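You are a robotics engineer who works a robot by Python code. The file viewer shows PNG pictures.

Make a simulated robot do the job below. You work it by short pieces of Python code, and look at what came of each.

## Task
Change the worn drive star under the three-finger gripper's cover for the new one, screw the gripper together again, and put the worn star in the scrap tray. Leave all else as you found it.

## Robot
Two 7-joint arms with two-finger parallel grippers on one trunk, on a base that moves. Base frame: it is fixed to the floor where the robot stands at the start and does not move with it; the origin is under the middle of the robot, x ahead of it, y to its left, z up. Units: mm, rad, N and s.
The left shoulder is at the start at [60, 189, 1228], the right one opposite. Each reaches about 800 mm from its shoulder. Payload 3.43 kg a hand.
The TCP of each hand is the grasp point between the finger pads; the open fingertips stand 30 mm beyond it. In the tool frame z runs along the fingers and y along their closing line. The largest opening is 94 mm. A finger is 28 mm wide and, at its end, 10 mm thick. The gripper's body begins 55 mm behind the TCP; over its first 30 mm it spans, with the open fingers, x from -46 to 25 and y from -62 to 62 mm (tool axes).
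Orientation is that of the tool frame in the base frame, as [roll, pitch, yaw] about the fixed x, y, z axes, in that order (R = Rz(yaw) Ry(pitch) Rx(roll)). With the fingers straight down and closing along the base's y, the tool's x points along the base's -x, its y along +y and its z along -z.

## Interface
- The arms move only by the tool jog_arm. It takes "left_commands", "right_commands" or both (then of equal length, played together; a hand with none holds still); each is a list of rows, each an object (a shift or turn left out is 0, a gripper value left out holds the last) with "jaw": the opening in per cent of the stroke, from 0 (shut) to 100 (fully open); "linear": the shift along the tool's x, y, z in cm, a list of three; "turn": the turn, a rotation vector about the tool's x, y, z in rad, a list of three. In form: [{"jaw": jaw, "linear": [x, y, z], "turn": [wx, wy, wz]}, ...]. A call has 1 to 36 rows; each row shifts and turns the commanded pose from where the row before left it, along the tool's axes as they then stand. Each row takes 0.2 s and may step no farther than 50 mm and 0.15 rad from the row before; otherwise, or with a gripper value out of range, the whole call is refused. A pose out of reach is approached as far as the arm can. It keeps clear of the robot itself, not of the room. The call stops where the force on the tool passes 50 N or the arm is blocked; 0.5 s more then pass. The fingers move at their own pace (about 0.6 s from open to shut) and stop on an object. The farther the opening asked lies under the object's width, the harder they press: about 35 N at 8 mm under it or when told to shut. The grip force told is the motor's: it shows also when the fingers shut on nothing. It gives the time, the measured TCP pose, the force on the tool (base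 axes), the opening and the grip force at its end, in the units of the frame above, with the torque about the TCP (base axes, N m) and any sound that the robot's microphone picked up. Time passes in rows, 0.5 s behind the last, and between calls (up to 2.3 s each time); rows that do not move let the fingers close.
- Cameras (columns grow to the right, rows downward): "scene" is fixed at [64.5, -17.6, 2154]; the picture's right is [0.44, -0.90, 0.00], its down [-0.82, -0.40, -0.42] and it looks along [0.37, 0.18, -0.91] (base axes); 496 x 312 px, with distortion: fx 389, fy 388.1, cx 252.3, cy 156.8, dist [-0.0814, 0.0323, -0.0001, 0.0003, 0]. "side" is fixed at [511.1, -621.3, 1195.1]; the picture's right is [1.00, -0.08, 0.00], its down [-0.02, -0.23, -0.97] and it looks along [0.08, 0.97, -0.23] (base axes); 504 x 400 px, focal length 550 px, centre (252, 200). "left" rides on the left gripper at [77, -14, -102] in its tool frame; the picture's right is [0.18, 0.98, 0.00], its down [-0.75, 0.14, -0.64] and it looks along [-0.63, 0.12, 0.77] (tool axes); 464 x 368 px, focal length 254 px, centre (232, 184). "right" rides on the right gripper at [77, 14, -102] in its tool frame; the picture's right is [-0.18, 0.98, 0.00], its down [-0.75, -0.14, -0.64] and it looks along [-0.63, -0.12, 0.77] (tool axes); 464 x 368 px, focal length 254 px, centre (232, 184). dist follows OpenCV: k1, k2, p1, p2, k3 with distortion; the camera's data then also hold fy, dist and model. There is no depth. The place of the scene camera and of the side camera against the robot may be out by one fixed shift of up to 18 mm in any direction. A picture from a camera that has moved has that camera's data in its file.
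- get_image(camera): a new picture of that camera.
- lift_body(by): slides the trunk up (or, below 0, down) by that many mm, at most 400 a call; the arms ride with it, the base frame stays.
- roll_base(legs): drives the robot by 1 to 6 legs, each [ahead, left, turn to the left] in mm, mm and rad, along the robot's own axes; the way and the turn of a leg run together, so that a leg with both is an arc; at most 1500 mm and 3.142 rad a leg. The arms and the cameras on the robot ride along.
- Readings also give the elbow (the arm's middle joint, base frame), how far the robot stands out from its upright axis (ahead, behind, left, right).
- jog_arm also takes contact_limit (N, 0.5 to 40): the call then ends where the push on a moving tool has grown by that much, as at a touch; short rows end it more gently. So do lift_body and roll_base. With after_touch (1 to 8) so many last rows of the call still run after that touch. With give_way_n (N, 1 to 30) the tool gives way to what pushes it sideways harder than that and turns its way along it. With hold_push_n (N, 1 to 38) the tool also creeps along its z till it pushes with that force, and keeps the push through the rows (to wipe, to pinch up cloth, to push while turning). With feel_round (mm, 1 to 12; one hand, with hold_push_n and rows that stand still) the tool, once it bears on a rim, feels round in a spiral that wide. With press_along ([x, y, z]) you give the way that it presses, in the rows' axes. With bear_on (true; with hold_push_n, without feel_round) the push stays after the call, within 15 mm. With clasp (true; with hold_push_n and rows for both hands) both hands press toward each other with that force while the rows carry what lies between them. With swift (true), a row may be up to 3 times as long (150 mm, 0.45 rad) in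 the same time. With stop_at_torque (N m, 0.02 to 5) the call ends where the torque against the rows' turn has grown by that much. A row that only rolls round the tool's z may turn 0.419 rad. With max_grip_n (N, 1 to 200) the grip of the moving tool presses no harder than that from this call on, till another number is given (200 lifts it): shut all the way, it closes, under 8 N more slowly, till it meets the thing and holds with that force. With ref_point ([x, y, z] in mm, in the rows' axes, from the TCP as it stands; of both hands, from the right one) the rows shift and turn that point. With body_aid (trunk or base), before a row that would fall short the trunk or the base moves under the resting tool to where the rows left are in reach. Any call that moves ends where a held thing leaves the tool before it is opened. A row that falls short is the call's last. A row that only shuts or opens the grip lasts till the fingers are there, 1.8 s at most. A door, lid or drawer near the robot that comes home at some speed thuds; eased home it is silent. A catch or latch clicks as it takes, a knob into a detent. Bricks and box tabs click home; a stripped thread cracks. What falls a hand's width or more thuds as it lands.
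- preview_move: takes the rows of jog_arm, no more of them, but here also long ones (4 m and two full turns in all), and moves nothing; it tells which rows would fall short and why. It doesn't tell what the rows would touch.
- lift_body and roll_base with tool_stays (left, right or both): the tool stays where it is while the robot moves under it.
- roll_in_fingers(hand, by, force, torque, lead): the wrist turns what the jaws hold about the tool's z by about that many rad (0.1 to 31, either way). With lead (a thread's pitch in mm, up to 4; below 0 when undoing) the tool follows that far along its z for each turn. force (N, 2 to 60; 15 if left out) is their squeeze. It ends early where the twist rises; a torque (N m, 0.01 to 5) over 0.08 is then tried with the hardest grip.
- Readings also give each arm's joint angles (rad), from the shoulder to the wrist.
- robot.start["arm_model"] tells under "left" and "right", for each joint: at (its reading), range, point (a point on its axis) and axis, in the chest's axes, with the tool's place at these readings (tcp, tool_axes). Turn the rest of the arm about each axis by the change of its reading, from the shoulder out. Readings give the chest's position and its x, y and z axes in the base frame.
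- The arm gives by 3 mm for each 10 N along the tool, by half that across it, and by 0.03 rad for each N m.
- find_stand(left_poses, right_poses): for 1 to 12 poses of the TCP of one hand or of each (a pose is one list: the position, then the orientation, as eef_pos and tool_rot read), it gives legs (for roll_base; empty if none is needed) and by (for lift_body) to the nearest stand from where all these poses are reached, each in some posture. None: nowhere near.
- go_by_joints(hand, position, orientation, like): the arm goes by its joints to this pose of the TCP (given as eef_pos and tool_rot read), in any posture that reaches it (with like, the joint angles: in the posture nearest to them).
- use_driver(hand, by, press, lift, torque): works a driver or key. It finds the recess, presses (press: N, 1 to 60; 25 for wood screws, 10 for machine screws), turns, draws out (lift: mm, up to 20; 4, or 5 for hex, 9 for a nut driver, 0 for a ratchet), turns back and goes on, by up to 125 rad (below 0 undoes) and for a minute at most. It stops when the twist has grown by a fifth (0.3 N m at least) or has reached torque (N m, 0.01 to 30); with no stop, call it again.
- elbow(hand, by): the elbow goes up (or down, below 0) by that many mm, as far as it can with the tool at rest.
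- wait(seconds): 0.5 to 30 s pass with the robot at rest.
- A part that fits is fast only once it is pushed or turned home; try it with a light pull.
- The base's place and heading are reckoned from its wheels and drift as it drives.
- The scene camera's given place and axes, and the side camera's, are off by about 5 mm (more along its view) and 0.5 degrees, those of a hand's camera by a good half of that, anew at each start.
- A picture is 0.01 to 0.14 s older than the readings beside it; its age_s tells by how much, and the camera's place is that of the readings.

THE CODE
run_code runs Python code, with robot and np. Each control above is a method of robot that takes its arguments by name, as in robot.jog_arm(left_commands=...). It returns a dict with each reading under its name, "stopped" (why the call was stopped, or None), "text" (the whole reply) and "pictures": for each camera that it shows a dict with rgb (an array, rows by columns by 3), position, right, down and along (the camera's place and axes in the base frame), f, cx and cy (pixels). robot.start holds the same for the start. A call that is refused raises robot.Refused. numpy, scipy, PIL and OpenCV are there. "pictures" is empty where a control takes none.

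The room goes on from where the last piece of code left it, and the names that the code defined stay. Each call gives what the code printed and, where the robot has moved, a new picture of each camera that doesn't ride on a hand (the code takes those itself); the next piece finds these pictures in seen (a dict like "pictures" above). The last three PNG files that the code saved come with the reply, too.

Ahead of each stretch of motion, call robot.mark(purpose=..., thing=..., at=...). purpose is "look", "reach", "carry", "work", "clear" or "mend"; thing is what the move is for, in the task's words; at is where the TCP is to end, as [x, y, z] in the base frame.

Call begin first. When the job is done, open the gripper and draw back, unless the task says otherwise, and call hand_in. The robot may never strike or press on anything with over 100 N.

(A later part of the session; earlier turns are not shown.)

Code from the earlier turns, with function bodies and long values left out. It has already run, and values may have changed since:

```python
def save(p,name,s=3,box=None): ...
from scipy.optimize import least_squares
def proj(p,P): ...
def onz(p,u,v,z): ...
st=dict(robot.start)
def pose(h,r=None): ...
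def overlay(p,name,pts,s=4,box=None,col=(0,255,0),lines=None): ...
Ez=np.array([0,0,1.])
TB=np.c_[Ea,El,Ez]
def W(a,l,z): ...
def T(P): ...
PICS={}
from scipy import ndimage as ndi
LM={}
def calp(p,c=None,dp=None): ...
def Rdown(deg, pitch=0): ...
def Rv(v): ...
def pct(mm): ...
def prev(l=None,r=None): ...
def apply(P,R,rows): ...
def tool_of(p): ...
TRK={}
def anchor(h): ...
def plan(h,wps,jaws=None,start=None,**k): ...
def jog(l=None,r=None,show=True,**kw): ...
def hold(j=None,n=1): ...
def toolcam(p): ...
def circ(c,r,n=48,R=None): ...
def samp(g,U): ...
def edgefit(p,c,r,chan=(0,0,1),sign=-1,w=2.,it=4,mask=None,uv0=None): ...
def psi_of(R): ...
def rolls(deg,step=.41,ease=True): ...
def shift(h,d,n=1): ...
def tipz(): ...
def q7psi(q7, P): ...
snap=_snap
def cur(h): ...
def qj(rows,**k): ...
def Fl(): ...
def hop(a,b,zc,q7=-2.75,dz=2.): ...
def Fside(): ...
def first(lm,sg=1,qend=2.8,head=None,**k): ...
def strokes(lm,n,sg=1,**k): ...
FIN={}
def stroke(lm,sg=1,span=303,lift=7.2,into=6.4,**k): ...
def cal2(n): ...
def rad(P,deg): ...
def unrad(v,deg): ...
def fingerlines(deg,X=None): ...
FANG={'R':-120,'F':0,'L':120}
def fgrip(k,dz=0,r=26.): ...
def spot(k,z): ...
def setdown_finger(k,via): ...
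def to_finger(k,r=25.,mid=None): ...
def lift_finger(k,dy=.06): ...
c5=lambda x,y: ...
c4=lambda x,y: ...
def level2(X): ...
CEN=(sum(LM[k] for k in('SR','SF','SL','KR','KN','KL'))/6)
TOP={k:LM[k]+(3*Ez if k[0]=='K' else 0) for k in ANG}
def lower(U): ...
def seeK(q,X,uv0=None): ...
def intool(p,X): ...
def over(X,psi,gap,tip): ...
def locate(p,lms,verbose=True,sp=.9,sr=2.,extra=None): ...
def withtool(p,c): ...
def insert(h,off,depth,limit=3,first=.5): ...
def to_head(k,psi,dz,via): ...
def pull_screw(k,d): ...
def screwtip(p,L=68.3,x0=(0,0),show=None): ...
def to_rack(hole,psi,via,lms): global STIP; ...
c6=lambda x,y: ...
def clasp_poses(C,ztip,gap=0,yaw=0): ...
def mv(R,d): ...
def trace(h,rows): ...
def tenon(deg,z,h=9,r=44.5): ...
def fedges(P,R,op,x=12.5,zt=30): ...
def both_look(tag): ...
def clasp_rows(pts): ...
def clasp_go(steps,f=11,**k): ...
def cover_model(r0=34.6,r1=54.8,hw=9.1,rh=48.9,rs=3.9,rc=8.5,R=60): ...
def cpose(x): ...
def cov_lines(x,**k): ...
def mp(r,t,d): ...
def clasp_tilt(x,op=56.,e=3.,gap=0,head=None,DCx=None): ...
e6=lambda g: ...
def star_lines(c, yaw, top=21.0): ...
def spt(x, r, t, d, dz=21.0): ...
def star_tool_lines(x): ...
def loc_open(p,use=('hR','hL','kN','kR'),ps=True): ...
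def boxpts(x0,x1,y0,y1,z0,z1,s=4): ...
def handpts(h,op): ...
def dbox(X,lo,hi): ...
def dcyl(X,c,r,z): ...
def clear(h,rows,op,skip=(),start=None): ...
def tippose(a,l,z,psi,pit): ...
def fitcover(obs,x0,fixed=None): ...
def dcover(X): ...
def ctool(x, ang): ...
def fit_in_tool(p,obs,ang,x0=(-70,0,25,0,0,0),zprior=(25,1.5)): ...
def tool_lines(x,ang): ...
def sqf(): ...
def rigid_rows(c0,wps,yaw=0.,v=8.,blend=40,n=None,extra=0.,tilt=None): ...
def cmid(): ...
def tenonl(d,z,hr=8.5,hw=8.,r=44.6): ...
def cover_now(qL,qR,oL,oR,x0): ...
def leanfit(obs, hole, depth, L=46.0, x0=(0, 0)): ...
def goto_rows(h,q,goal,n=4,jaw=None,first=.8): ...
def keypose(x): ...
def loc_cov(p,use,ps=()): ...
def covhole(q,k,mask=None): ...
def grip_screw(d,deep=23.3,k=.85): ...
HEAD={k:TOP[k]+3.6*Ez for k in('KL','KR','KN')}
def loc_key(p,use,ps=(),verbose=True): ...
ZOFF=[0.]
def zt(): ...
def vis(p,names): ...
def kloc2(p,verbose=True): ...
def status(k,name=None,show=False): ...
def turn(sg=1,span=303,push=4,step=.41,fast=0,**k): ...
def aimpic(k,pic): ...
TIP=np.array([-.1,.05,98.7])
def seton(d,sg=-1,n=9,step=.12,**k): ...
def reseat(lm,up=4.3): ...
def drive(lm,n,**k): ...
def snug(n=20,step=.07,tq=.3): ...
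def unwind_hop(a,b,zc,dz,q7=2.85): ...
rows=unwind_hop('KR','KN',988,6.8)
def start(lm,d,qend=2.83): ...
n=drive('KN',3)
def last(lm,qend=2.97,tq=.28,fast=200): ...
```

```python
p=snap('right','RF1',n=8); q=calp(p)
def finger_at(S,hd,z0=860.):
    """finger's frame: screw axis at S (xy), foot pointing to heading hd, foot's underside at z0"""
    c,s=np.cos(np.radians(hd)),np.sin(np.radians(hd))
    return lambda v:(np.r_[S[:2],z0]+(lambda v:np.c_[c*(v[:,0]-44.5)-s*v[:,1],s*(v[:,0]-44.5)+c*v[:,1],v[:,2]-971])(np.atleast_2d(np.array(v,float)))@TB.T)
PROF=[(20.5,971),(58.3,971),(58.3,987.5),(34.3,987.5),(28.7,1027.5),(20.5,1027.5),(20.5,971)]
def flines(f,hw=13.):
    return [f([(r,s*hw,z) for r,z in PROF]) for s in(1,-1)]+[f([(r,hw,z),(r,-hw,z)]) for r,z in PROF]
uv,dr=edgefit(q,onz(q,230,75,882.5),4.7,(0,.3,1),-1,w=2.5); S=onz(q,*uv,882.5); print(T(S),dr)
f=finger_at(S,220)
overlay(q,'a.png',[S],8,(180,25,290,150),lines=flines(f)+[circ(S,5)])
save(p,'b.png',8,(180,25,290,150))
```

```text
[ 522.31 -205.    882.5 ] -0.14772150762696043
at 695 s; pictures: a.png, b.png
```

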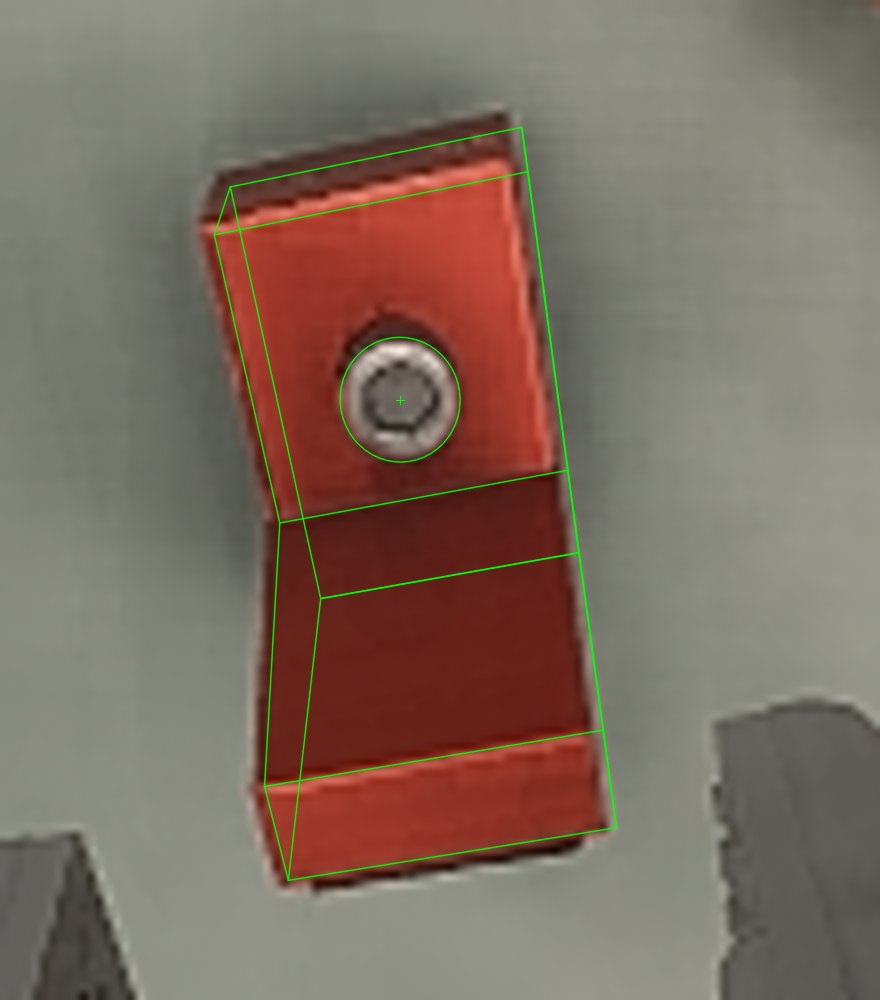

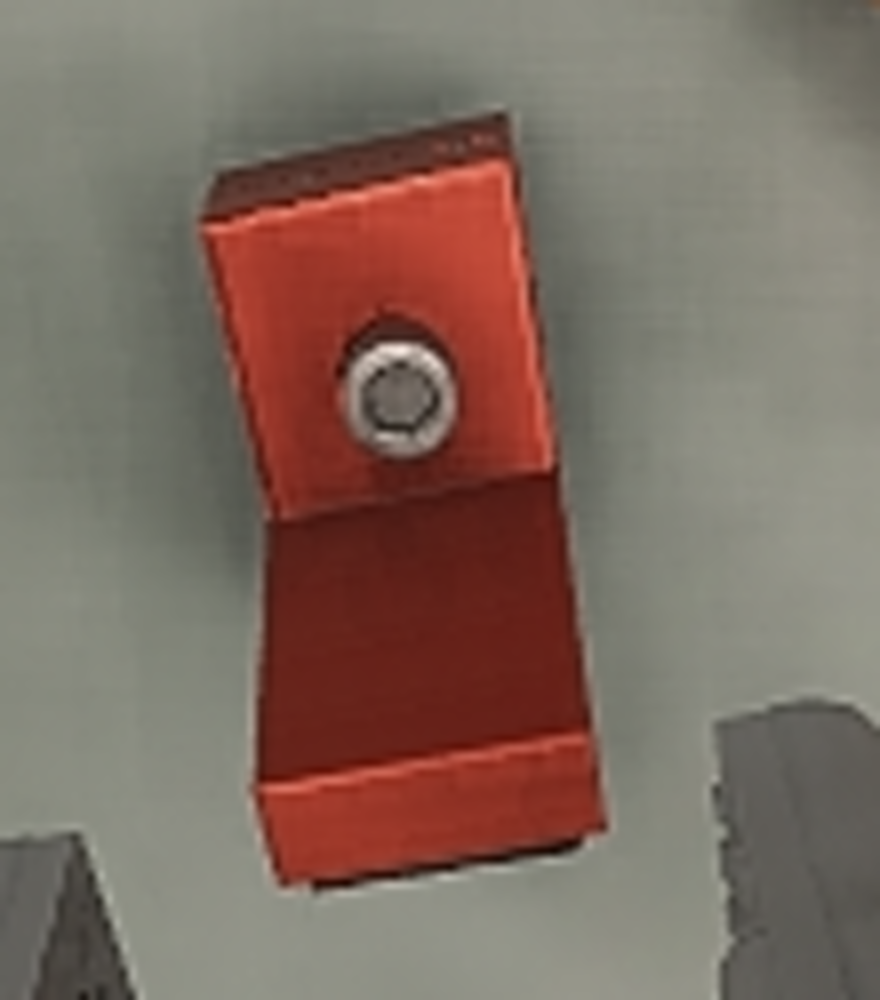

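```python
for k,p in PICS.items():
    if p.get('cam') in('right','left') and 'st' in p and p['st'].get('t',1e9)<260:
        P,R=pose(p['cam'],p['st']); print(k,p['st'].get('t'),T(P).round(0),round(psi_of(R)),p['st'][p['cam']+'_opening'])
```

```text
L1 4.1 [ 530.  632. 1120.] 1 93.8
R1 4.1 [ 447.  -38. 1144.] 1 93.9
L2 8.2 [ 539.  271. 1132.] -55 93.8
R2 8.2 [669.  62. 963.] -90 26.4
R3 9.9 [669.  64. 900.] -92 20.1
R4 13.0 [660.  64. 965.] -93 4.3
L3 18.6 [ 621.   87. 1144.] -55 24.4
R5 18.6 [ 599.   73. 1024.] 23 4.3
L4 26.3 [ 485.  150. 1121.] -45 4.1
R6 26.3 [ 490. -109. 1101.] 45 22.5
R7 82.5 [ 490. -107. 1100.] 45 22.5
L5 82.5 [ 484.  148. 1099.] 104 4.1
L6 86.1 [ 488.  149. 1099.] 164 4.1
L7 116.9 [ 459.  186. 1076.] 177 4.1
at 695 s; pictures: none, as the robot has not moved
```

```python
print([(k,p['st'].get('t')) for k,p in PICS.items() if p.get('cam')=='right' and 'st' in p])
ims=[]
for k in('L4','L7'):
    q=calp(PICS[k]); 
    L_=sum([fingerlines(a) for a in(0,120,-120)],[])
    U=proj(q,np.vstack(L_)); box=(max(0,int(U[:,0].min())-8),max(0,int(U[:,1].min())-8),min(464,int(U[:,0].max())+8),min(230,int(U[:,1].max())+8))
    overlay(q,'a.png' if k=='L4' else 'b.png',[TOP[s] for s in TOP],5,box,lines=L_)
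q=calp(PICS['R9']); overlay(q,'c.png',[TOP['SR']],5,(140,0,340,190),lines=fingerlines(-120))
```

```text
[('R1', 4.1), ('R2', 8.2), ('R3', 9.9), ('R4', 13.0), ('R5', 18.6), ('R6', 26.3), ('R7', 82.5), ('R8', 338.3), ('R9', 339.3), ('R10', 340.6), ('BR', 345.6), ('R11', 351.5), ('GF', 352.7), ('R12', 353.9), ('BF', 359.7), ('R13', 364.4), ('GL', 365.3), ('R14', 366.4), ('BL', 372.5), ('R15', 377.2), ('GKR', 377.8), ('R16', 380.2), ('R17', 382.5), ('R18', 385.0), ('HKL', 388.5), ('GKL', 389.3), ('Ot2', 394.5), ('HKN', 399.7), ('Os1', 426.6), ('Os1b', 426.6), ('Rt1', 435.1), ('Rc0', 442.6), ('Rc1', 443.7), ('Rc2', 445.5), ('Rc3', 449.3), ('Rn0', 454.1), ('Rn1', 456.4), ('Rn2', 458.5), ('Rn3', 460.9), ('Rn4', 465.9), ('Rn5', 467.1), ('Rn6', 467.8), ('Rn7', 469.0), ('Rn8', 470.9), ('Rn9', 472.7), ('Rp0', 477.2), ('Rp3', 487.4), ('Rp4', 489.0), ('Rp5', 490.8), ('Rp6', 492.4), ('Rp7', 496.5), ('Rp8', 500.6), ('Rp9', 501.9), ('Rp10', 503.7), ('Rp11', 505.9), ('Rs0', 510.0), ('Rs1', 512.2), ('Rs2', 514.2), ('Rs3', 520.1), ('Rx0', 520.1), ('Rx1', 523.2), ('Rx2', 526.7), ('Rx4', 528.2), ('Rx3', 532.1), ('Rx5', 533.8), ('Rx6', 536.2), ('Rx7', 539.8), ('Rx8', 544.2), ('Rx9', 544.7), ('RF0', 551.7), ('RF1', 695.0)]
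at 695 s; pictures: a.png, b.png, c.png
```

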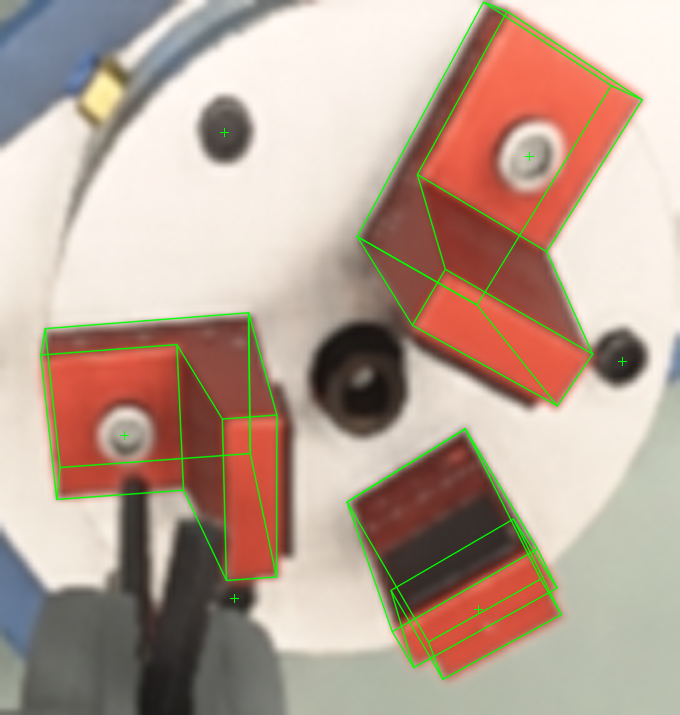

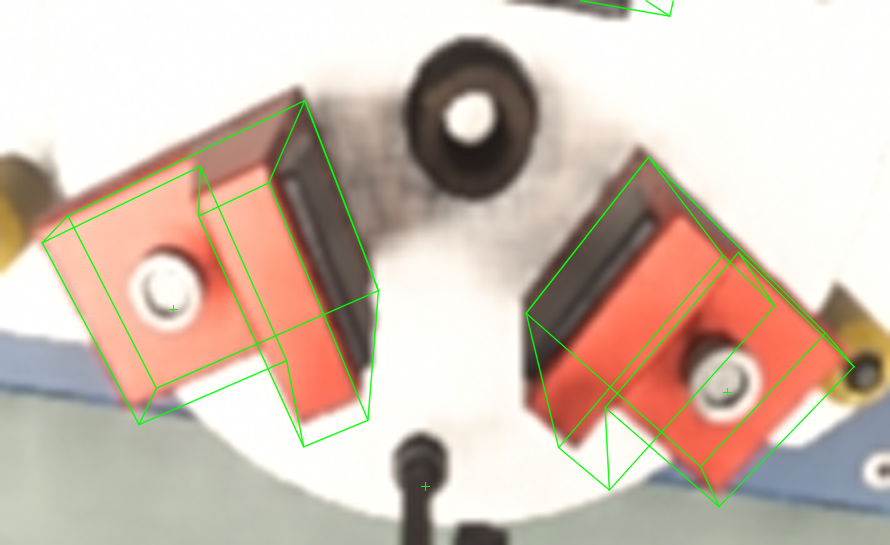

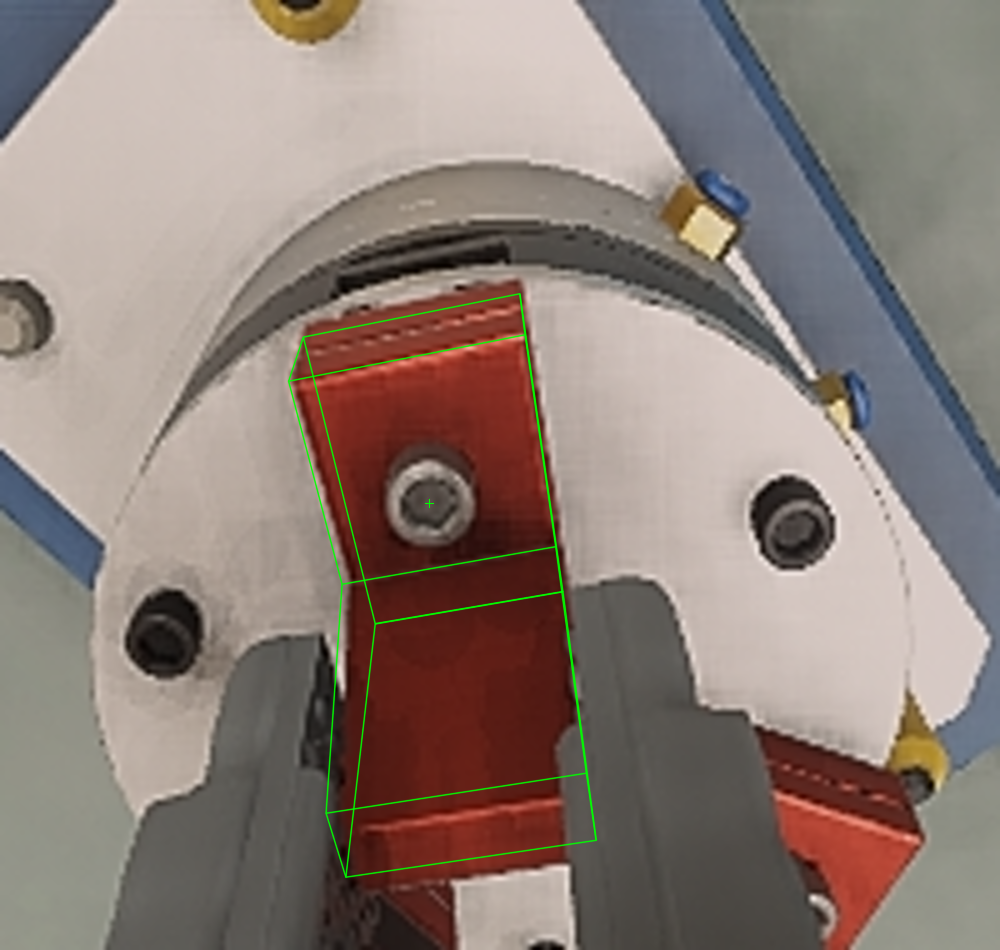

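```python
def segfit(q,mk,segs,x0,sig,w=3.,mask=None,chan=(1,-1,0),verbose=True):
    """mk(x) maps model points to the room; segs = (A,B,inside point) silhouette edges; red is inside"""
    g=ndi.gaussian_filter(q['rgb'].astype(float)@np.array(chan,float),.5); g=np.clip(g,-5,30); x=np.array(x0,float)
    for it in range(5):
        M=[];O=[];N=[];Wt=[];I=[]
        for k,(A,B,C) in enumerate(segs):
            t=np.linspace(.12,.88,12)[:,None]; pts=np.array(A)*(1-t)+np.array(B)*t; U=proj(q,mk(x)(pts)); d=U[-1]-U[0]; n=np.array([d[1],-d[0]])/np.linalg.norm(d)
            if (proj(q,mk(x)(C))[0]-U.mean(0))@n>0: n=-n
            s=np.linspace(-w,w,49); V=samp(g,U[:,None]+s[None,:,None]*n); G=-np.gradient(V,s,axis=1); G=np.clip(G,0,None)**2
            j=G.argmax(1); win=np.abs(s[None]-s[j][:,None])<1.2; o=(G*win*s).sum(1)/((G*win).sum(1)+1e-9)
            ok=(np.sqrt(G.max(1))>5)&(mask(U) if mask else True)
            M+=list(pts[ok]); O+=list((U+o[:,None]*n)[ok]); N+=[n]*ok.sum(); I+=[k]*ok.sum()
        M,O,N,I=map(np.array,(M,O,N,I))
        f=lambda y:np.r_[((proj(q,mk(y)(M))-O)*N).sum(1)/.6,(y-x0)/np.array(sig)]
        x=least_squares(f,x,loss='soft_l1').x; w=max(1.6,w*.75)
    e=-((proj(q,mk(x)(M))-O)*N).sum(1)
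    if verbose: print('   edges (px outward):',{k:round(float(e[I==k].mean()),2) for k in sorted(set(I.tolist()))})
    return x
def fsegs(hw=13.,ro=58.7):
    C=(46,0,987.5); C2=(26,0,1015)
    return [((ro,-hw,971),(ro,hw,971),C),((ro,hw,987.5),(34.3,hw,987.5),C),((ro,-hw,987.5),(34.3,-hw,987.5),C),
            ((34.3,hw,987.5),(28.7,hw,1027.5),C2),((34.3,-hw,987.5),(28.7,-hw,1027.5),C2),((20.5,-hw,1027.5),(20.5,hw,1027.5),C)]
def bench_fit(q,S0,hd0):
    x=segfit(q,lambda x:finger_at(S0+W(x[0],x[1],0),hd0+x[2],860+x[3]),fsegs(),np.zeros(4),[5,5,10,.7],w=4.)
    return S0+W(x[0],x[1],0),hd0+x[2],x[3]
SB,hd,dz=bench_fit(q:=calp(PICS['RF1']),S,220); print(T(SB),hd,dz,'screw-body',T(S-SB))
overlay(q,'a.png',[S,SB],8,(180,25,290,150),lines=flines(finger_at(SB,hd,860+dz))+[circ(S,5)])
P,R=tool_of(PICS['RF1']); print(T(P),T(TRK['right']['cmd'][0]),T(cur('right')[0]))
```

```text
edges (px outward): {0: -0.12, 1: 0.43, 2: 0.43, 3: 0.14, 4: 0.11, 5: -0.1}
[ 520.91 -206.69  882.5 ] 220.1206764687904 6.451063341320811 screw-body [1.4  1.69 0.  ]
[ 539.62 -191.64  963.94] [ 539.7  -191.1   963.37] [ 540.55 -190.67  963.87]
at 695 s; pictures: a.png
```

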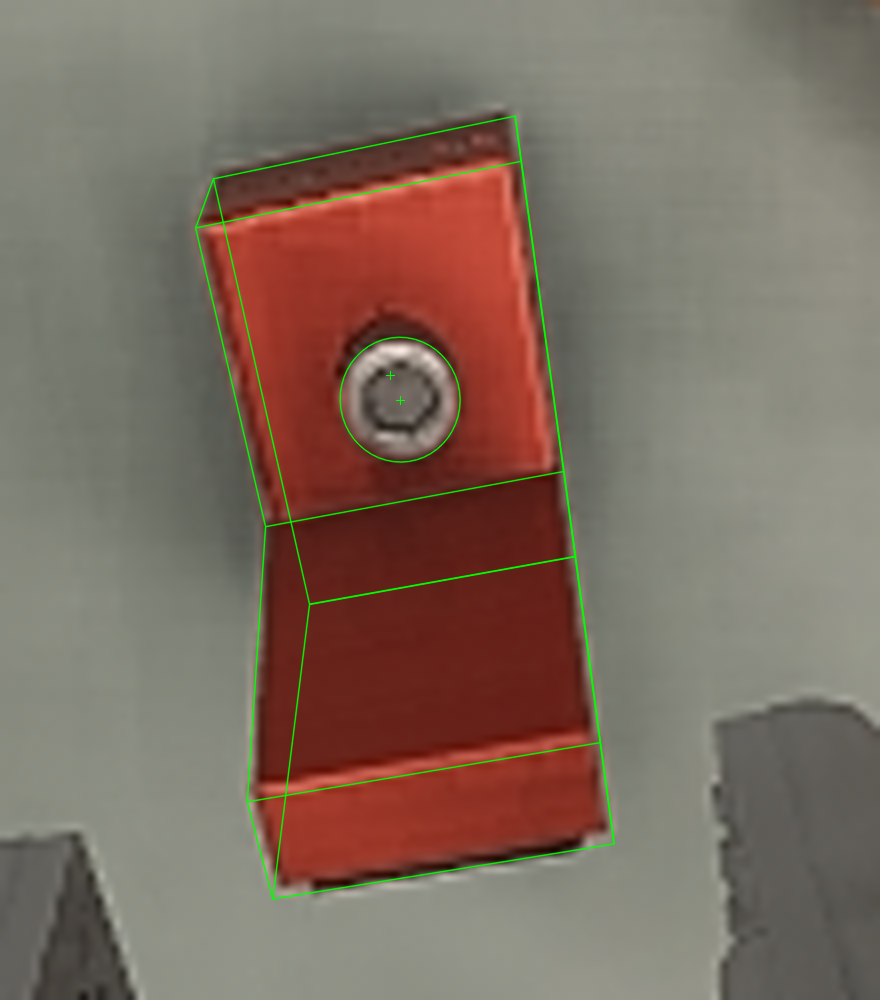

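```python
def segfit(q,mk,segs,x0,sig,w=3.,mask=None,verbose=True):
    x=np.array(x0,float); img=q['rgb'].astype(float)
    for it in range(5):
        M=[];O=[];N=[];I=[]
        for k,(A,B,C,ch) in enumerate(segs):
            g=img@np.array(ch,float)
            t=np.linspace(.12,.88,12)[:,None]; pts=np.array(A)*(1-t)+np.array(B)*t; U=proj(q,mk(x)(pts)); d=U[-1]-U[0]; n=np.array([d[1],-d[0]])/np.linalg.norm(d)
            if (proj(q,mk(x)(C))[0]-U.mean(0))@n>0: n=-n
            s=np.linspace(-w,w,49); V=samp(g,U[:,None]+s[None,:,None]*n); G=-np.gradient(V,s,axis=1); G=np.clip(G,0,None)**2
            j=G.argmax(1); win=np.abs(s[None]-s[j][:,None])<1.; o=(G*win*s).sum(1)/((G*win).sum(1)+1e-9)
            ok=(np.sqrt(G.max(1))>8)&(mask(U) if mask else True)&(U[:,1]>2)
            M+=list(pts[ok]); O+=list((U+o[:,None]*n)[ok]); N+=[n]*ok.sum(); I+=[k]*ok.sum()
        M,O,N,I=map(np.array,(M,O,N,I))
        f=lambda y:np.r_[((proj(q,mk(y)(M))-O)*N).sum(1)/.9,(y-x0)/np.array(sig)]
        x=least_squares(f,x,loss='soft_l1').x; w=max(1.4,w*.75)
    e=-((proj(q,mk(x)(M))-O)*N).sum(1)
    if verbose: print('   edges (px outward):',{k:round(float(e[I==k].mean()),2) for k in sorted(set(I.tolist()))})
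    return x
def fsegs(hw=13.,ro=58.5):
    C=(46,0,987.5); C2=(31,0,1010); G_=(0,-1,0); R_=(1,0,0)
    return [((ro,-hw,971),(ro,hw,971),C,G_),((ro,hw,987.5),(34.3,hw,987.5),C,G_),((ro,-hw,987.5),(34.3,-hw,987.5),C,G_),
            ((34.3,hw,987.5),(28.7,hw,1027.5),C2,G_),((34.3,-hw,987.5),(28.7,-hw,1027.5),C2,G_),
            ((ro,-hw,987.5),(ro,hw,987.5),C,R_),((34.3,-hw,987.5),(34.3,hw,987.5),C,R_),((28.7,-hw,1027.5),(28.7,hw,1027.5),(22,0,1027.5),R_),((20.5,-hw,1027.5),(20.5,hw,1027.5),C,R_)]
SB,hd,dz=bench_fit(q:=calp(PICS['RF1']),S,220); print(T(SB),hd,dz,'screw-body',T(S-SB))
overlay(q,'a.png',[S,SB],8,(180,25,290,150),lines=flines(finger_at(SB,hd,860+dz))+[circ(S,5)])
```

```text
edges (px outward): {0: 0.41, 1: -0.24, 2: 0.06, 3: -0.19, 4: -0.48, 5: 0.1, 6: 0.3, 7: 0.13, 8: 0.36}
[ 521.46 -206.39  882.5 ] 219.94734605770853 3.194671678742185 screw-body [0.85 1.39 0.  ]
at 695 s; pictures: a.png
```

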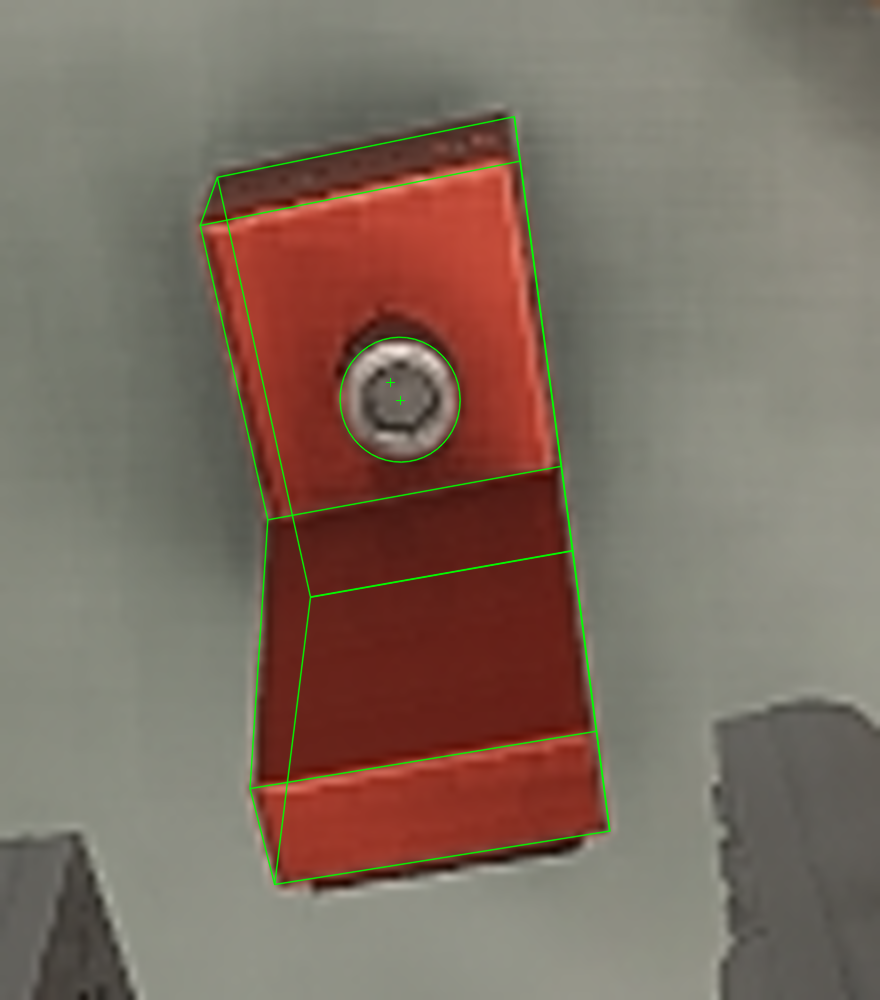

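```python
anchor('right')
def grip_rows(SB,hd,p,z=925.,r=27.):
    Pp,Rp=tool_of(p); P,R=TRK['right']['cmd']
    G=SB-(44.5-r)*W(np.cos(np.radians(hd)),np.sin(np.radians(hd)),0); G[2]=z
    G=P+(G-Pp); Rg=Rdown(hd-180+psi_of(R)-psi_of(Rp))
    return plan('right',[(np.r_[G[:2],z+22],Rg),(G,Rg)],blend=8,n=4)+hold(pct(32))+hold(0,3),G
rr,G=grip_rows(SB,hd,PICS['RF1'])
P,R=TRK['left']['cmd']; psiL=q7psi(st['left_joint angles'][6],P)
WAIT=W(520,440,1115)
ll=plan('left',[(P+28*Ez,R),(W(480,280,1112),Rdown(psi_of(R)+35)),(WAIT,Rdown(-95))],blend=12,w=.14)
print(psi_of(R),len(ll)); print(trace('left',ll).round(0)); prev(ll,rr)
robot.mark(purpose='reach',thing='first red finger on the bench; left hand takes the key clear',at=G.tolist())
r=jog(ll,rr)
p=snap('right','RF2',n=8); save(p,'a.png',5,(150,0,330,190))
```

```text
177.2444307368485 14
[[ 459.  184. 1085.]
 [ 462.  198. 1099.]
 [ 467.  219. 1102.]
 [ 471.  239. 1105.]
 [ 476.  259. 1109.]
 [ 480.  280. 1112.]
 [ 486.  302. 1112.]
 [ 491.  325. 1113.]
 [ 497.  347. 1113.]
 [ 503.  370. 1114.]
 [ 508.  393. 1114.]
 [ 514.  415. 1115.]
 [ 518.  432. 1115.]
 [ 520.  440. 1115.]]
14 8 every row is in reach
t 698.3 stopped: None {}
  left [ 519.39  442.16 1114.42] tilt [-0. -8.] psi -94.8 | -cmd [-0.3  1.1 -0.3] | F [-0.4 -0.6 -0.3] M [-0.02 -0.04  0.01] op 4.5 gf 34.9 q [0.377, 0.358, 0.513, 1.82, 0.016, 0.45, -2.054]
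  right [ 533.98 -192.44  924.9 ] tilt [-3.  3.] psi 39.9 | -cmd [-0.9  0.9 -0. ] | F [-0.5 -0.1  0.4] M [-0.01  0.02 -0.01] op 25.2 gf 35.5 q [0.374, 0.77, 0.918, 1.227, 0.012, 0.23, -1.072]
at 698 s; pictures: scene, side, a.png
```

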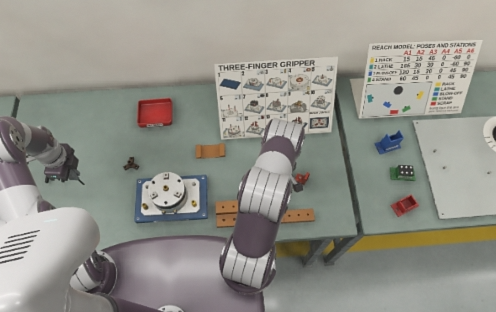

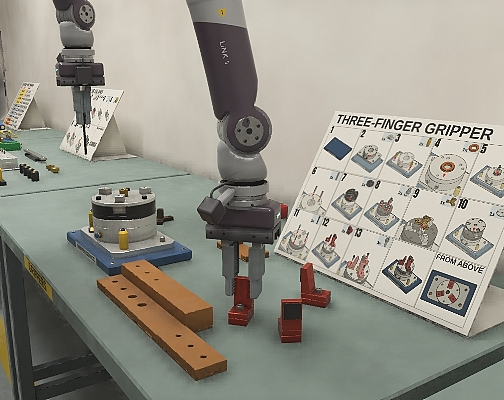

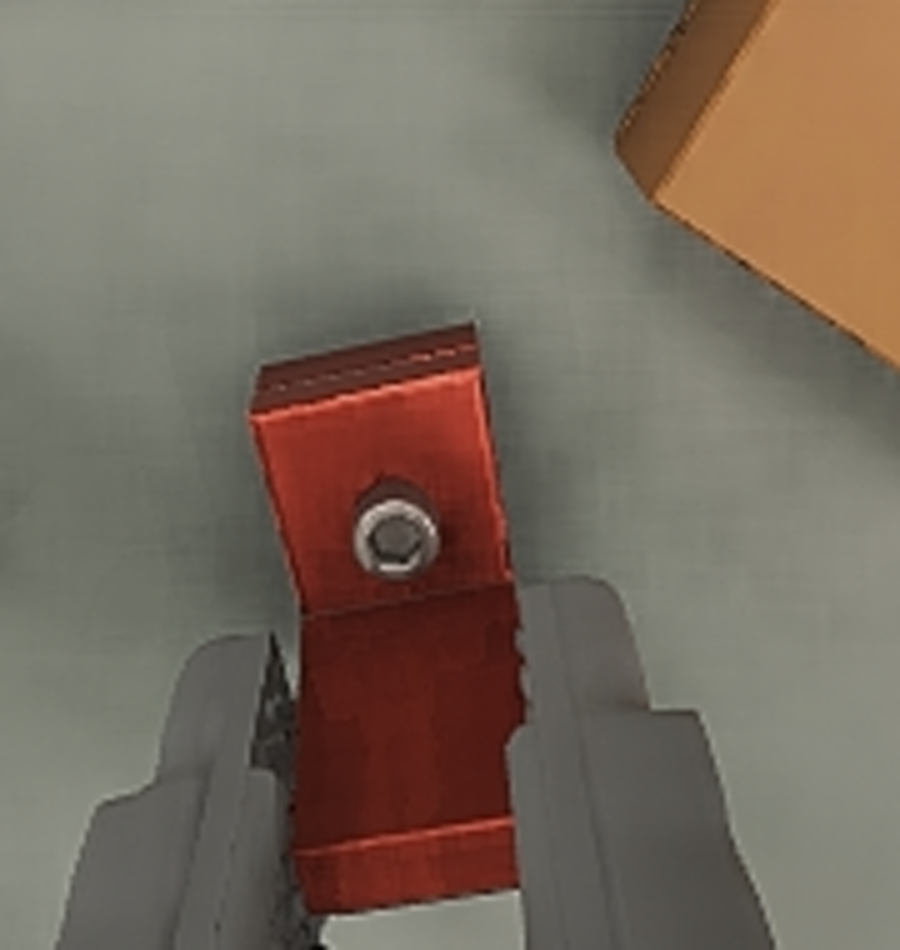

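```python
def inhand(x):
    Rr=Rv(np.radians([0,x[4],x[3]]))
    return lambda v:np.array([x[0],x[1],x[2]])+(lambda v:np.c_[v[:,0]-44.5,-v[:,1],971-v[:,2]])(np.atleast_2d(np.array(v,float)))@Rr.T
def hand_fit(p,x0=(17.5,0,63,0,0),sig=(4,2,1.,3,.4),name='a.png'):
    tc=toolcam(p); segs=fsegs(); segs=segs[:3]+segs[5:]
    x=segfit(tc,inhand,segs,np.array(x0,float),sig,w=4.,mask=lambda U:~((U[:,0]>249)&(U[:,1]>112))&~((U[:,0]<213)&(U[:,1]>124)))
    H=inhand(x)((44.5,0,993.5))[0]; uv,dr=edgefit(tc,H,4.7,(0,.3,1),-1,w=3.5); Sx=onz(tc,*uv,H[2])
    print('   foot centre in tool',x.round(2),'screw head - hole',(Sx-H).round(2))
    if name: overlay(tc,name,[H,Sx],7,(185,45,275,190),lines=flines(inhand(x))+[circ(Sx,5)])
    return x
XR=hand_fit(PICS['RF2'])
for k in('BR','BF'): print(k); hand_fit(PICS[k],(19,0,64,0,-4),(4,2,2,3,3),name='b.png' if k=='BR' else 'c.png')
```

```text
edges (px outward): {0: 0.41, 1: -0.19, 2: -0.19, 3: 0.01, 4: 0.69, 5: 0.07, 6: -0.05}
   foot centre in tool [17.67 -0.02 62.37 -0.68  0.01] screw head - hole [-0.1   0.52 -0.  ]
BR
   edges (px outward): {0: 0.36, 1: -0.13, 2: -0.13, 3: -0.01, 4: 0.97, 5: -0.15, 6: -0.35}
   foot centre in tool [22.15  0.17 64.19 -0.97  4.37] screw head - hole [-0.18  0.71 -0.  ]
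BF
   edges (px outward): {0: 0.13, 1: -0.57, 2: -0.64, 3: 0.38, 4: 0.71, 5: -0.46, 6: -0.36}
   foot centre in tool [23.55 -0.42 63.33  0.11  5.  ] screw head - hole [-0.61 -0.36 -0.  ]
at 698 s; pictures: a.png, b.png, c.png
```

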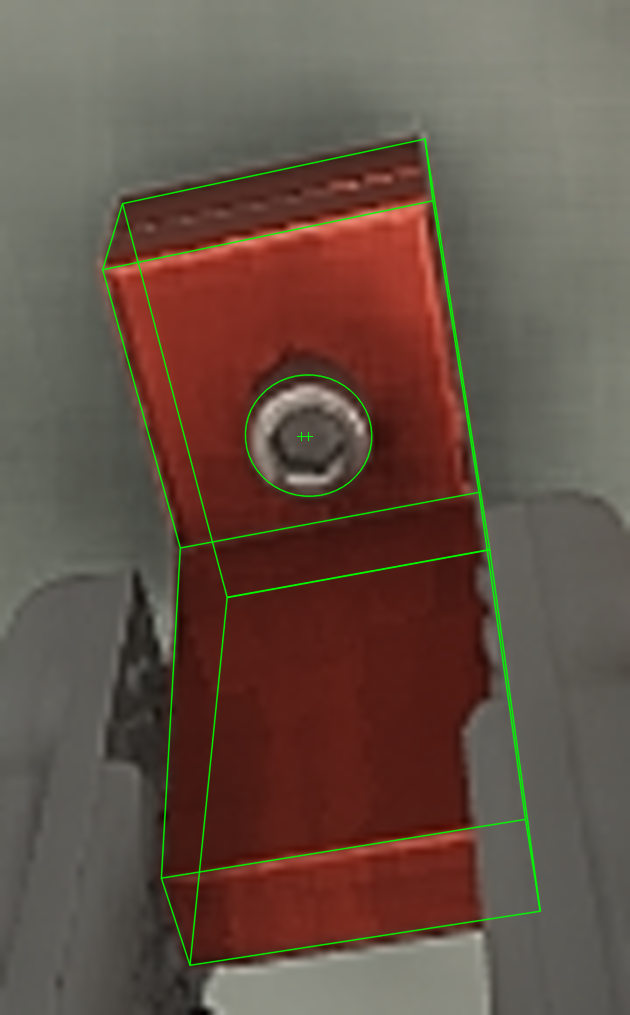

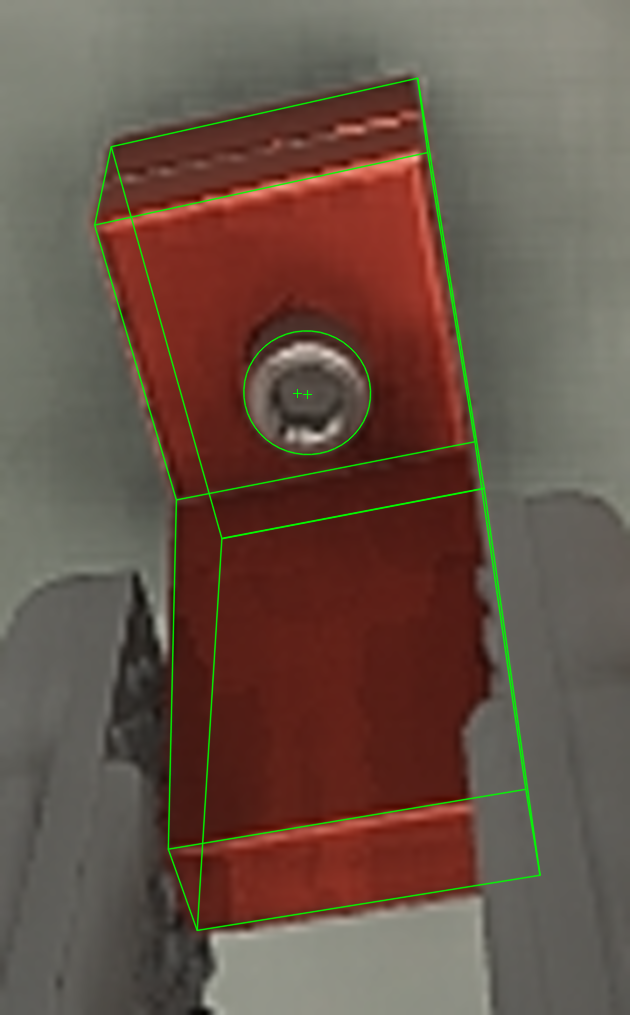

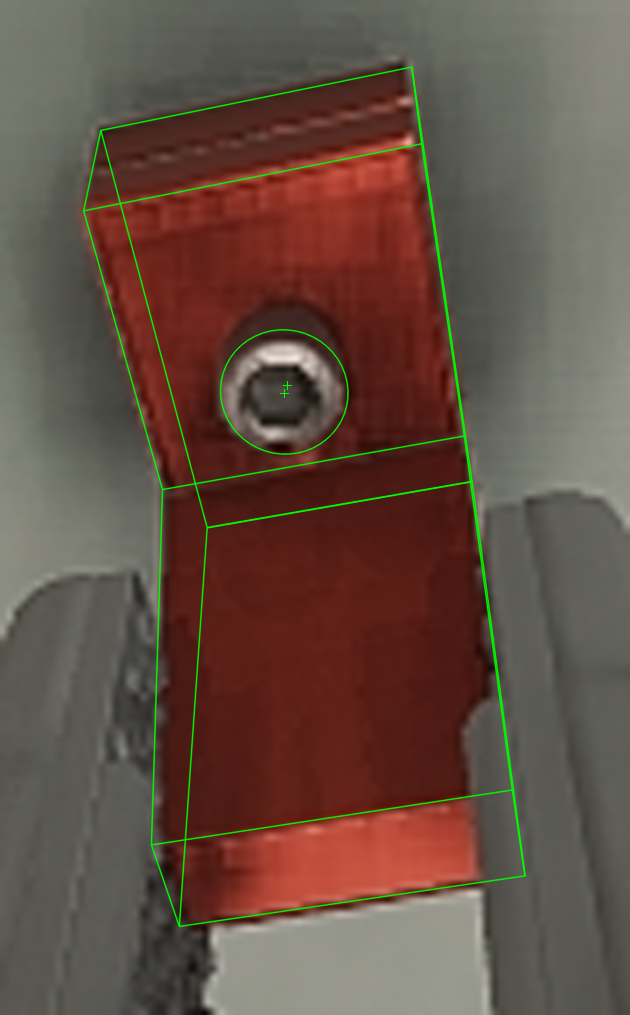

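```python
def foot(x): return np.array([x[0],x[1],x[2]])
def over_tenon(k,x,gap=5.):
    R=Rdown(FANG[k]+180); X=np.r_[TOP['S'+k][:2],979.4+gap+2.]
    return X-R@foot(x),R
P,R=TRK['right']['cmd']; Pe,Re=over_tenon('R',XR)
wps=[(P+45*Ez,R),(np.r_[(Pe+W(10,-110,0))[:2],1062.],Re),(np.r_[Pe[:2],1064.],Re),(Pe,Re)]
rows=plan('right',wps,blend=22,v=38); print(trace('right',rows).round(0)); prev(None,rows)
robot.mark(purpose='carry',thing='first red finger onto its tenon',at=(Pe-15*Ez).tolist())
r=jog(None,rows)
def tenpic(k,name,x=None,extra=()):
    p=snap('right',name,n=8); q=calp(p)
    overlay(q,'b.png',[TOP[s] for s in('KL','KN','KR')]+[LM[l] for l in('p1','p2','p3','p4','hF','hR','hL','hub','nR','nL')],3,(60,0,410,230),lines=[circ(np.r_[CEN[:2],967.8],60,120),tenonl(FANG[k],979.4)])
    return p
p=tenpic('R','RF3'); XR2=hand_fit(p,XR)
```

```text
[[ 535. -193.  942.]
 [ 534. -185.  971.]
 [ 529. -151.  986.]
 [ 525. -116.  999.]
 [ 520.  -81. 1012.]
 [ 516.  -46. 1025.]
 [ 511.  -12. 1038.]
 [ 507.   23. 1051.]
 [ 503.   59. 1061.]
 [ 499.   96. 1063.]
 [ 496.  133. 1063.]
 [ 493.  161. 1062.]
 [ 493.  162. 1049.]]
0 13 every row is in reach
t 702.0 stopped: None {}
  right [ 489.52  164.26 1048.41] tilt [ 5. -3.] psi 60.1 | -cmd [-2.4  1.6 -0.2] | F [-0.7  0.5 -0.8] M [ 0.02 -0.01  0.02] op 25.2 gf 34.9 q [-0.658, 0.421, 0.829, 1.468, -0.012, 0.421, -0.372]
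   edges (px outward): {0: 0.94, 1: -0.34, 2: -0.34, 3: -0.22, 4: 0.8, 5: 0.18, 6: 0.08}
   foot centre in tool [17.78 -0.18 62.52 -0.72  0.27] screw head - hole [-0.42 -0.06  0.  ]
at 702 s; pictures: scene, side, b.png, a.png
```

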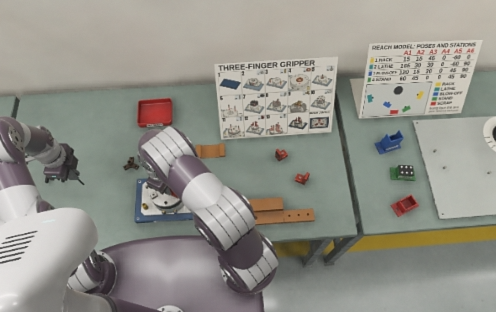

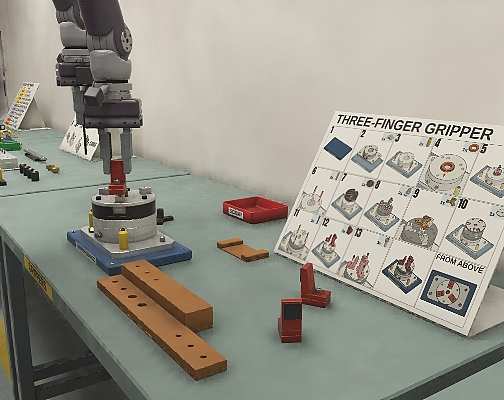

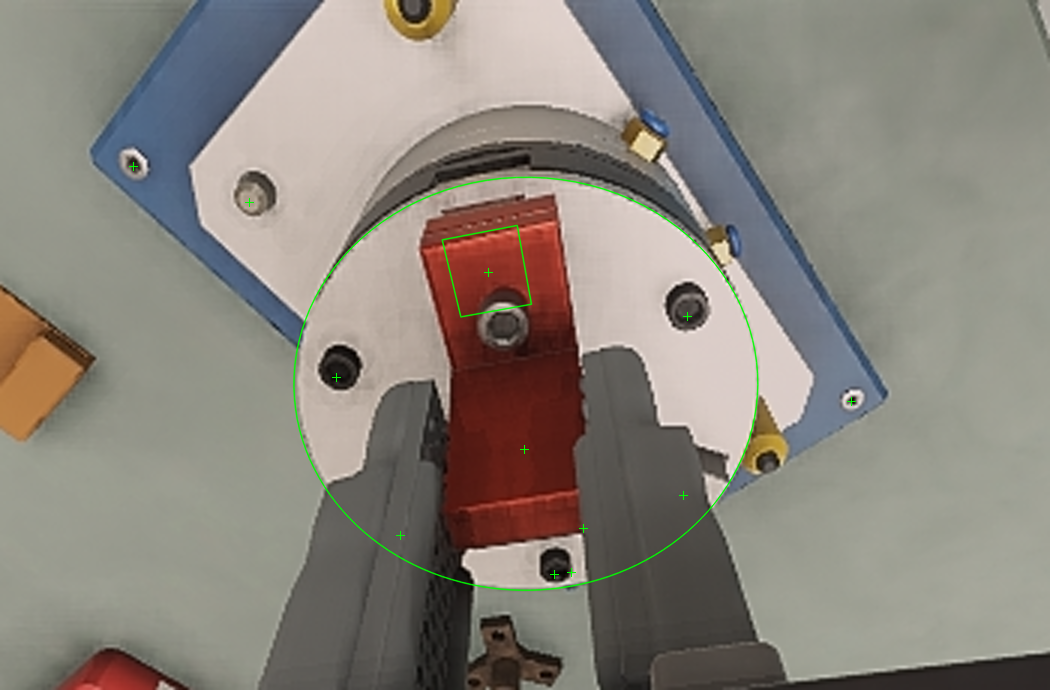

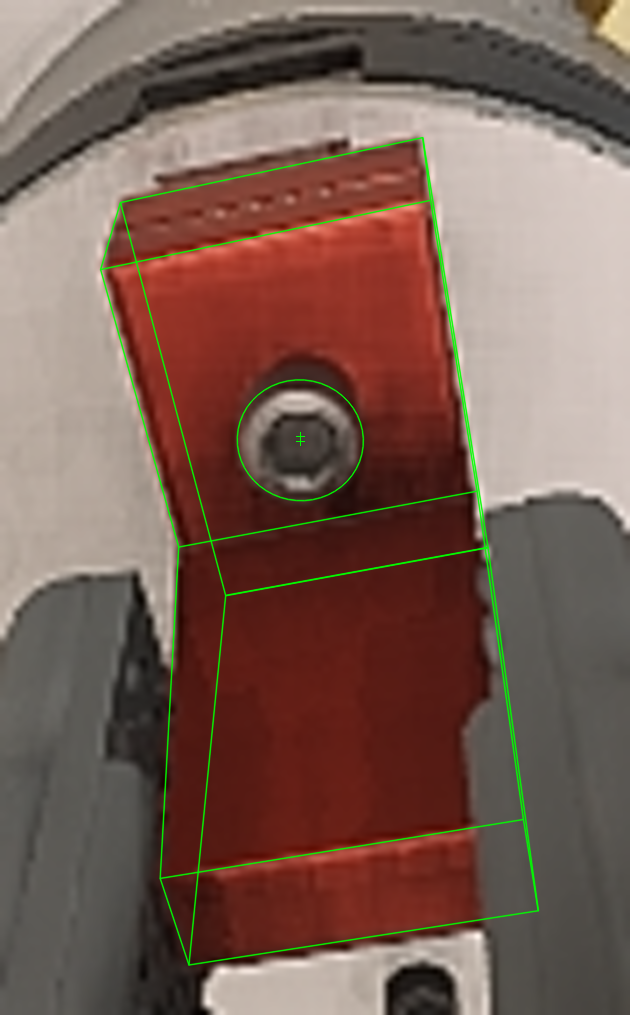

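```python
def footoff(p,k,x,lms):
    q=locate(p,lms,sp=1.3); P,R=q['tool']; X=P+R@foot(x); d=T(X-np.r_[TOP['S'+k][:2],971.])
    yaw=(psi_of(R)-x[3]-FANG[k]-180+180)%360-180
    print('   foot - seat',d.round(2),'yaw %.2f'%yaw,'tilt',(1000*T(R[:,2])[:2]).round(0),'| located-cur',T(P-cur('right')[0]).round(2)); return q,d,yaw
XR=(XR+XR2)/2
q,d,yaw=footoff(PICS['RF3'],'R',XR,['KR','KN','KL','p2','p4'])
q,d2,yaw=footoff(PICS['RF3'],'R',XR,['KR','KN','KL'])
overlay(q,'a.png',[LM[s] for s in('KL','KN','KR','p2','p4')],5,(150,40,330,200),lines=[circ(TOP[s]-dz*Ez,5) for s in('KL','KN','KR') for dz in(0,6)]+[circ(np.r_[CEN[:2],967.8],60,120),tenonl(-120,979.4),tenonl(-120,967.8)])
```

```text
locate [-0.53  0.82  0.63 -0.52  0.01 -1.11] res {'KR': 0.1, 'KN': 0.1, 'KL': 0.5, 'p2': 0.1, 'p4': 0.2}
   foot - seat [-3.11  1.78 14.97] yaw 0.77 tilt [ 4. -3.] | located-cur [ 0.2  -0.38  0.01]
locate [-0.37  0.7   0.56  0.32  1.1  -1.34] res {'KR': 0.1, 'KN': 0.1, 'KL': 0.5}
   foot - seat [-3.12  1.78 15.  ] yaw 0.72 tilt [ 5. -2.] | located-cur [ 0.13 -0.4   0.05]
at 702 s; pictures: a.png
```

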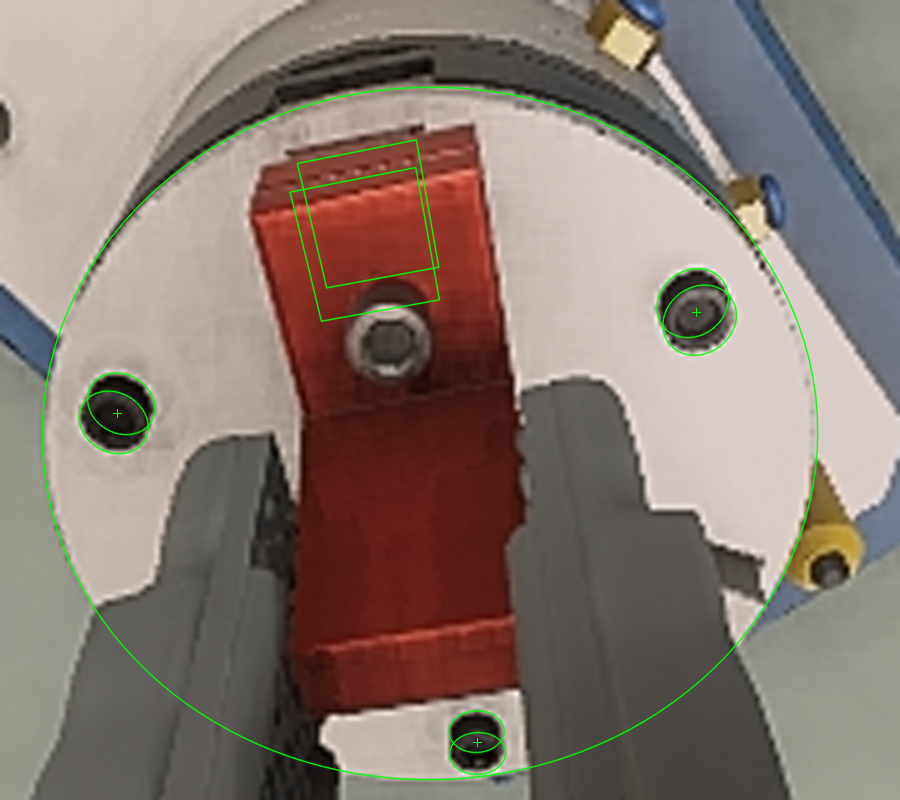

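```python
rows=shift('right',W(1.0,-.4,-2.6)); rows[0]['turn']=[0,0,np.radians(.5)]
r=jog(None,rows)
p=snap('right','RF4',n=8); q,d,yaw=footoff(p,'R',XR,['KR','KN','KL','p2','p4'])
```

```text
t 702.7 stopped: None {}
  right [ 493.66  164.34 1045.26] tilt [ 3. -4.] psi 59.6 | -cmd [ 0.5  1.6 -0.6] | F [-0.5  0.2 -1.1] M [ 0.01 -0.02 -0.01] op 25.2 gf 34.8 q [-0.654, 0.438, 0.827, 1.456, -0.012, 0.421, -0.367]
locate [ 0.91 -0.97 -0.79 -0.93 -0.02 -1.44] res {'KR': 0.2, 'KN': 0.2, 'KL': 0.0, 'p2': 0.0, 'p4': 0.1}
   foot - seat [-0.9   2.   12.37] yaw 0.30 tilt [ 1. -5.] | located-cur [-1.41 -0.14  0.48]
at 703 s; pictures: scene, side
```

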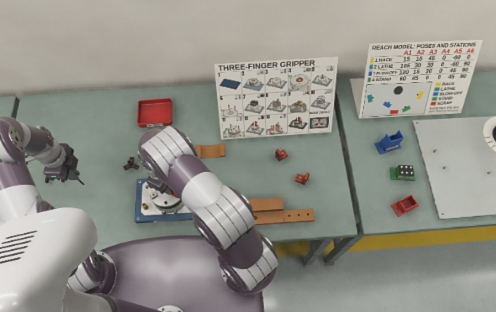

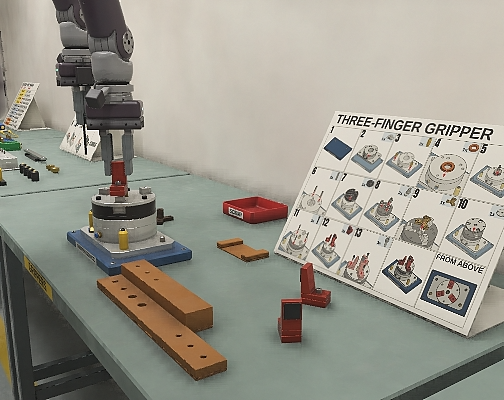

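```python
r=jog(None,shift('right',W(.6,-1.7,-.7)))
p=snap('right','RF5',n=8); q,d,yaw=footoff(p,'R',XR,['KR','KN','KL','p2','p4'])
```

```text
t 703.2 stopped: None {}
  right [ 492.62  160.79 1044.65] tilt [ 3. -3.] psi 59.6 | -cmd [-0.9 -0.2 -0.4] | F [-0.6  0.8 -1.3] M [ 0.03  0.01 -0.03] op 25.2 gf 34.6 q [-0.648, 0.435, 0.829, 1.459, -0.01, 0.417, -0.374]
locate [ 0.26  0.88  1.22  0.94  0.7  -1.11] res {'KR': 0.4, 'KN': 0.5, 'KL': 1.2, 'p2': 0.3, 'p4': 0.3}
   foot - seat [-0.05 -0.59 10.47] yaw 0.30 tilt [ 3. -3.] | located-cur [ 0.37  0.67 -0.76]
at 703 s; pictures: scene, side
```

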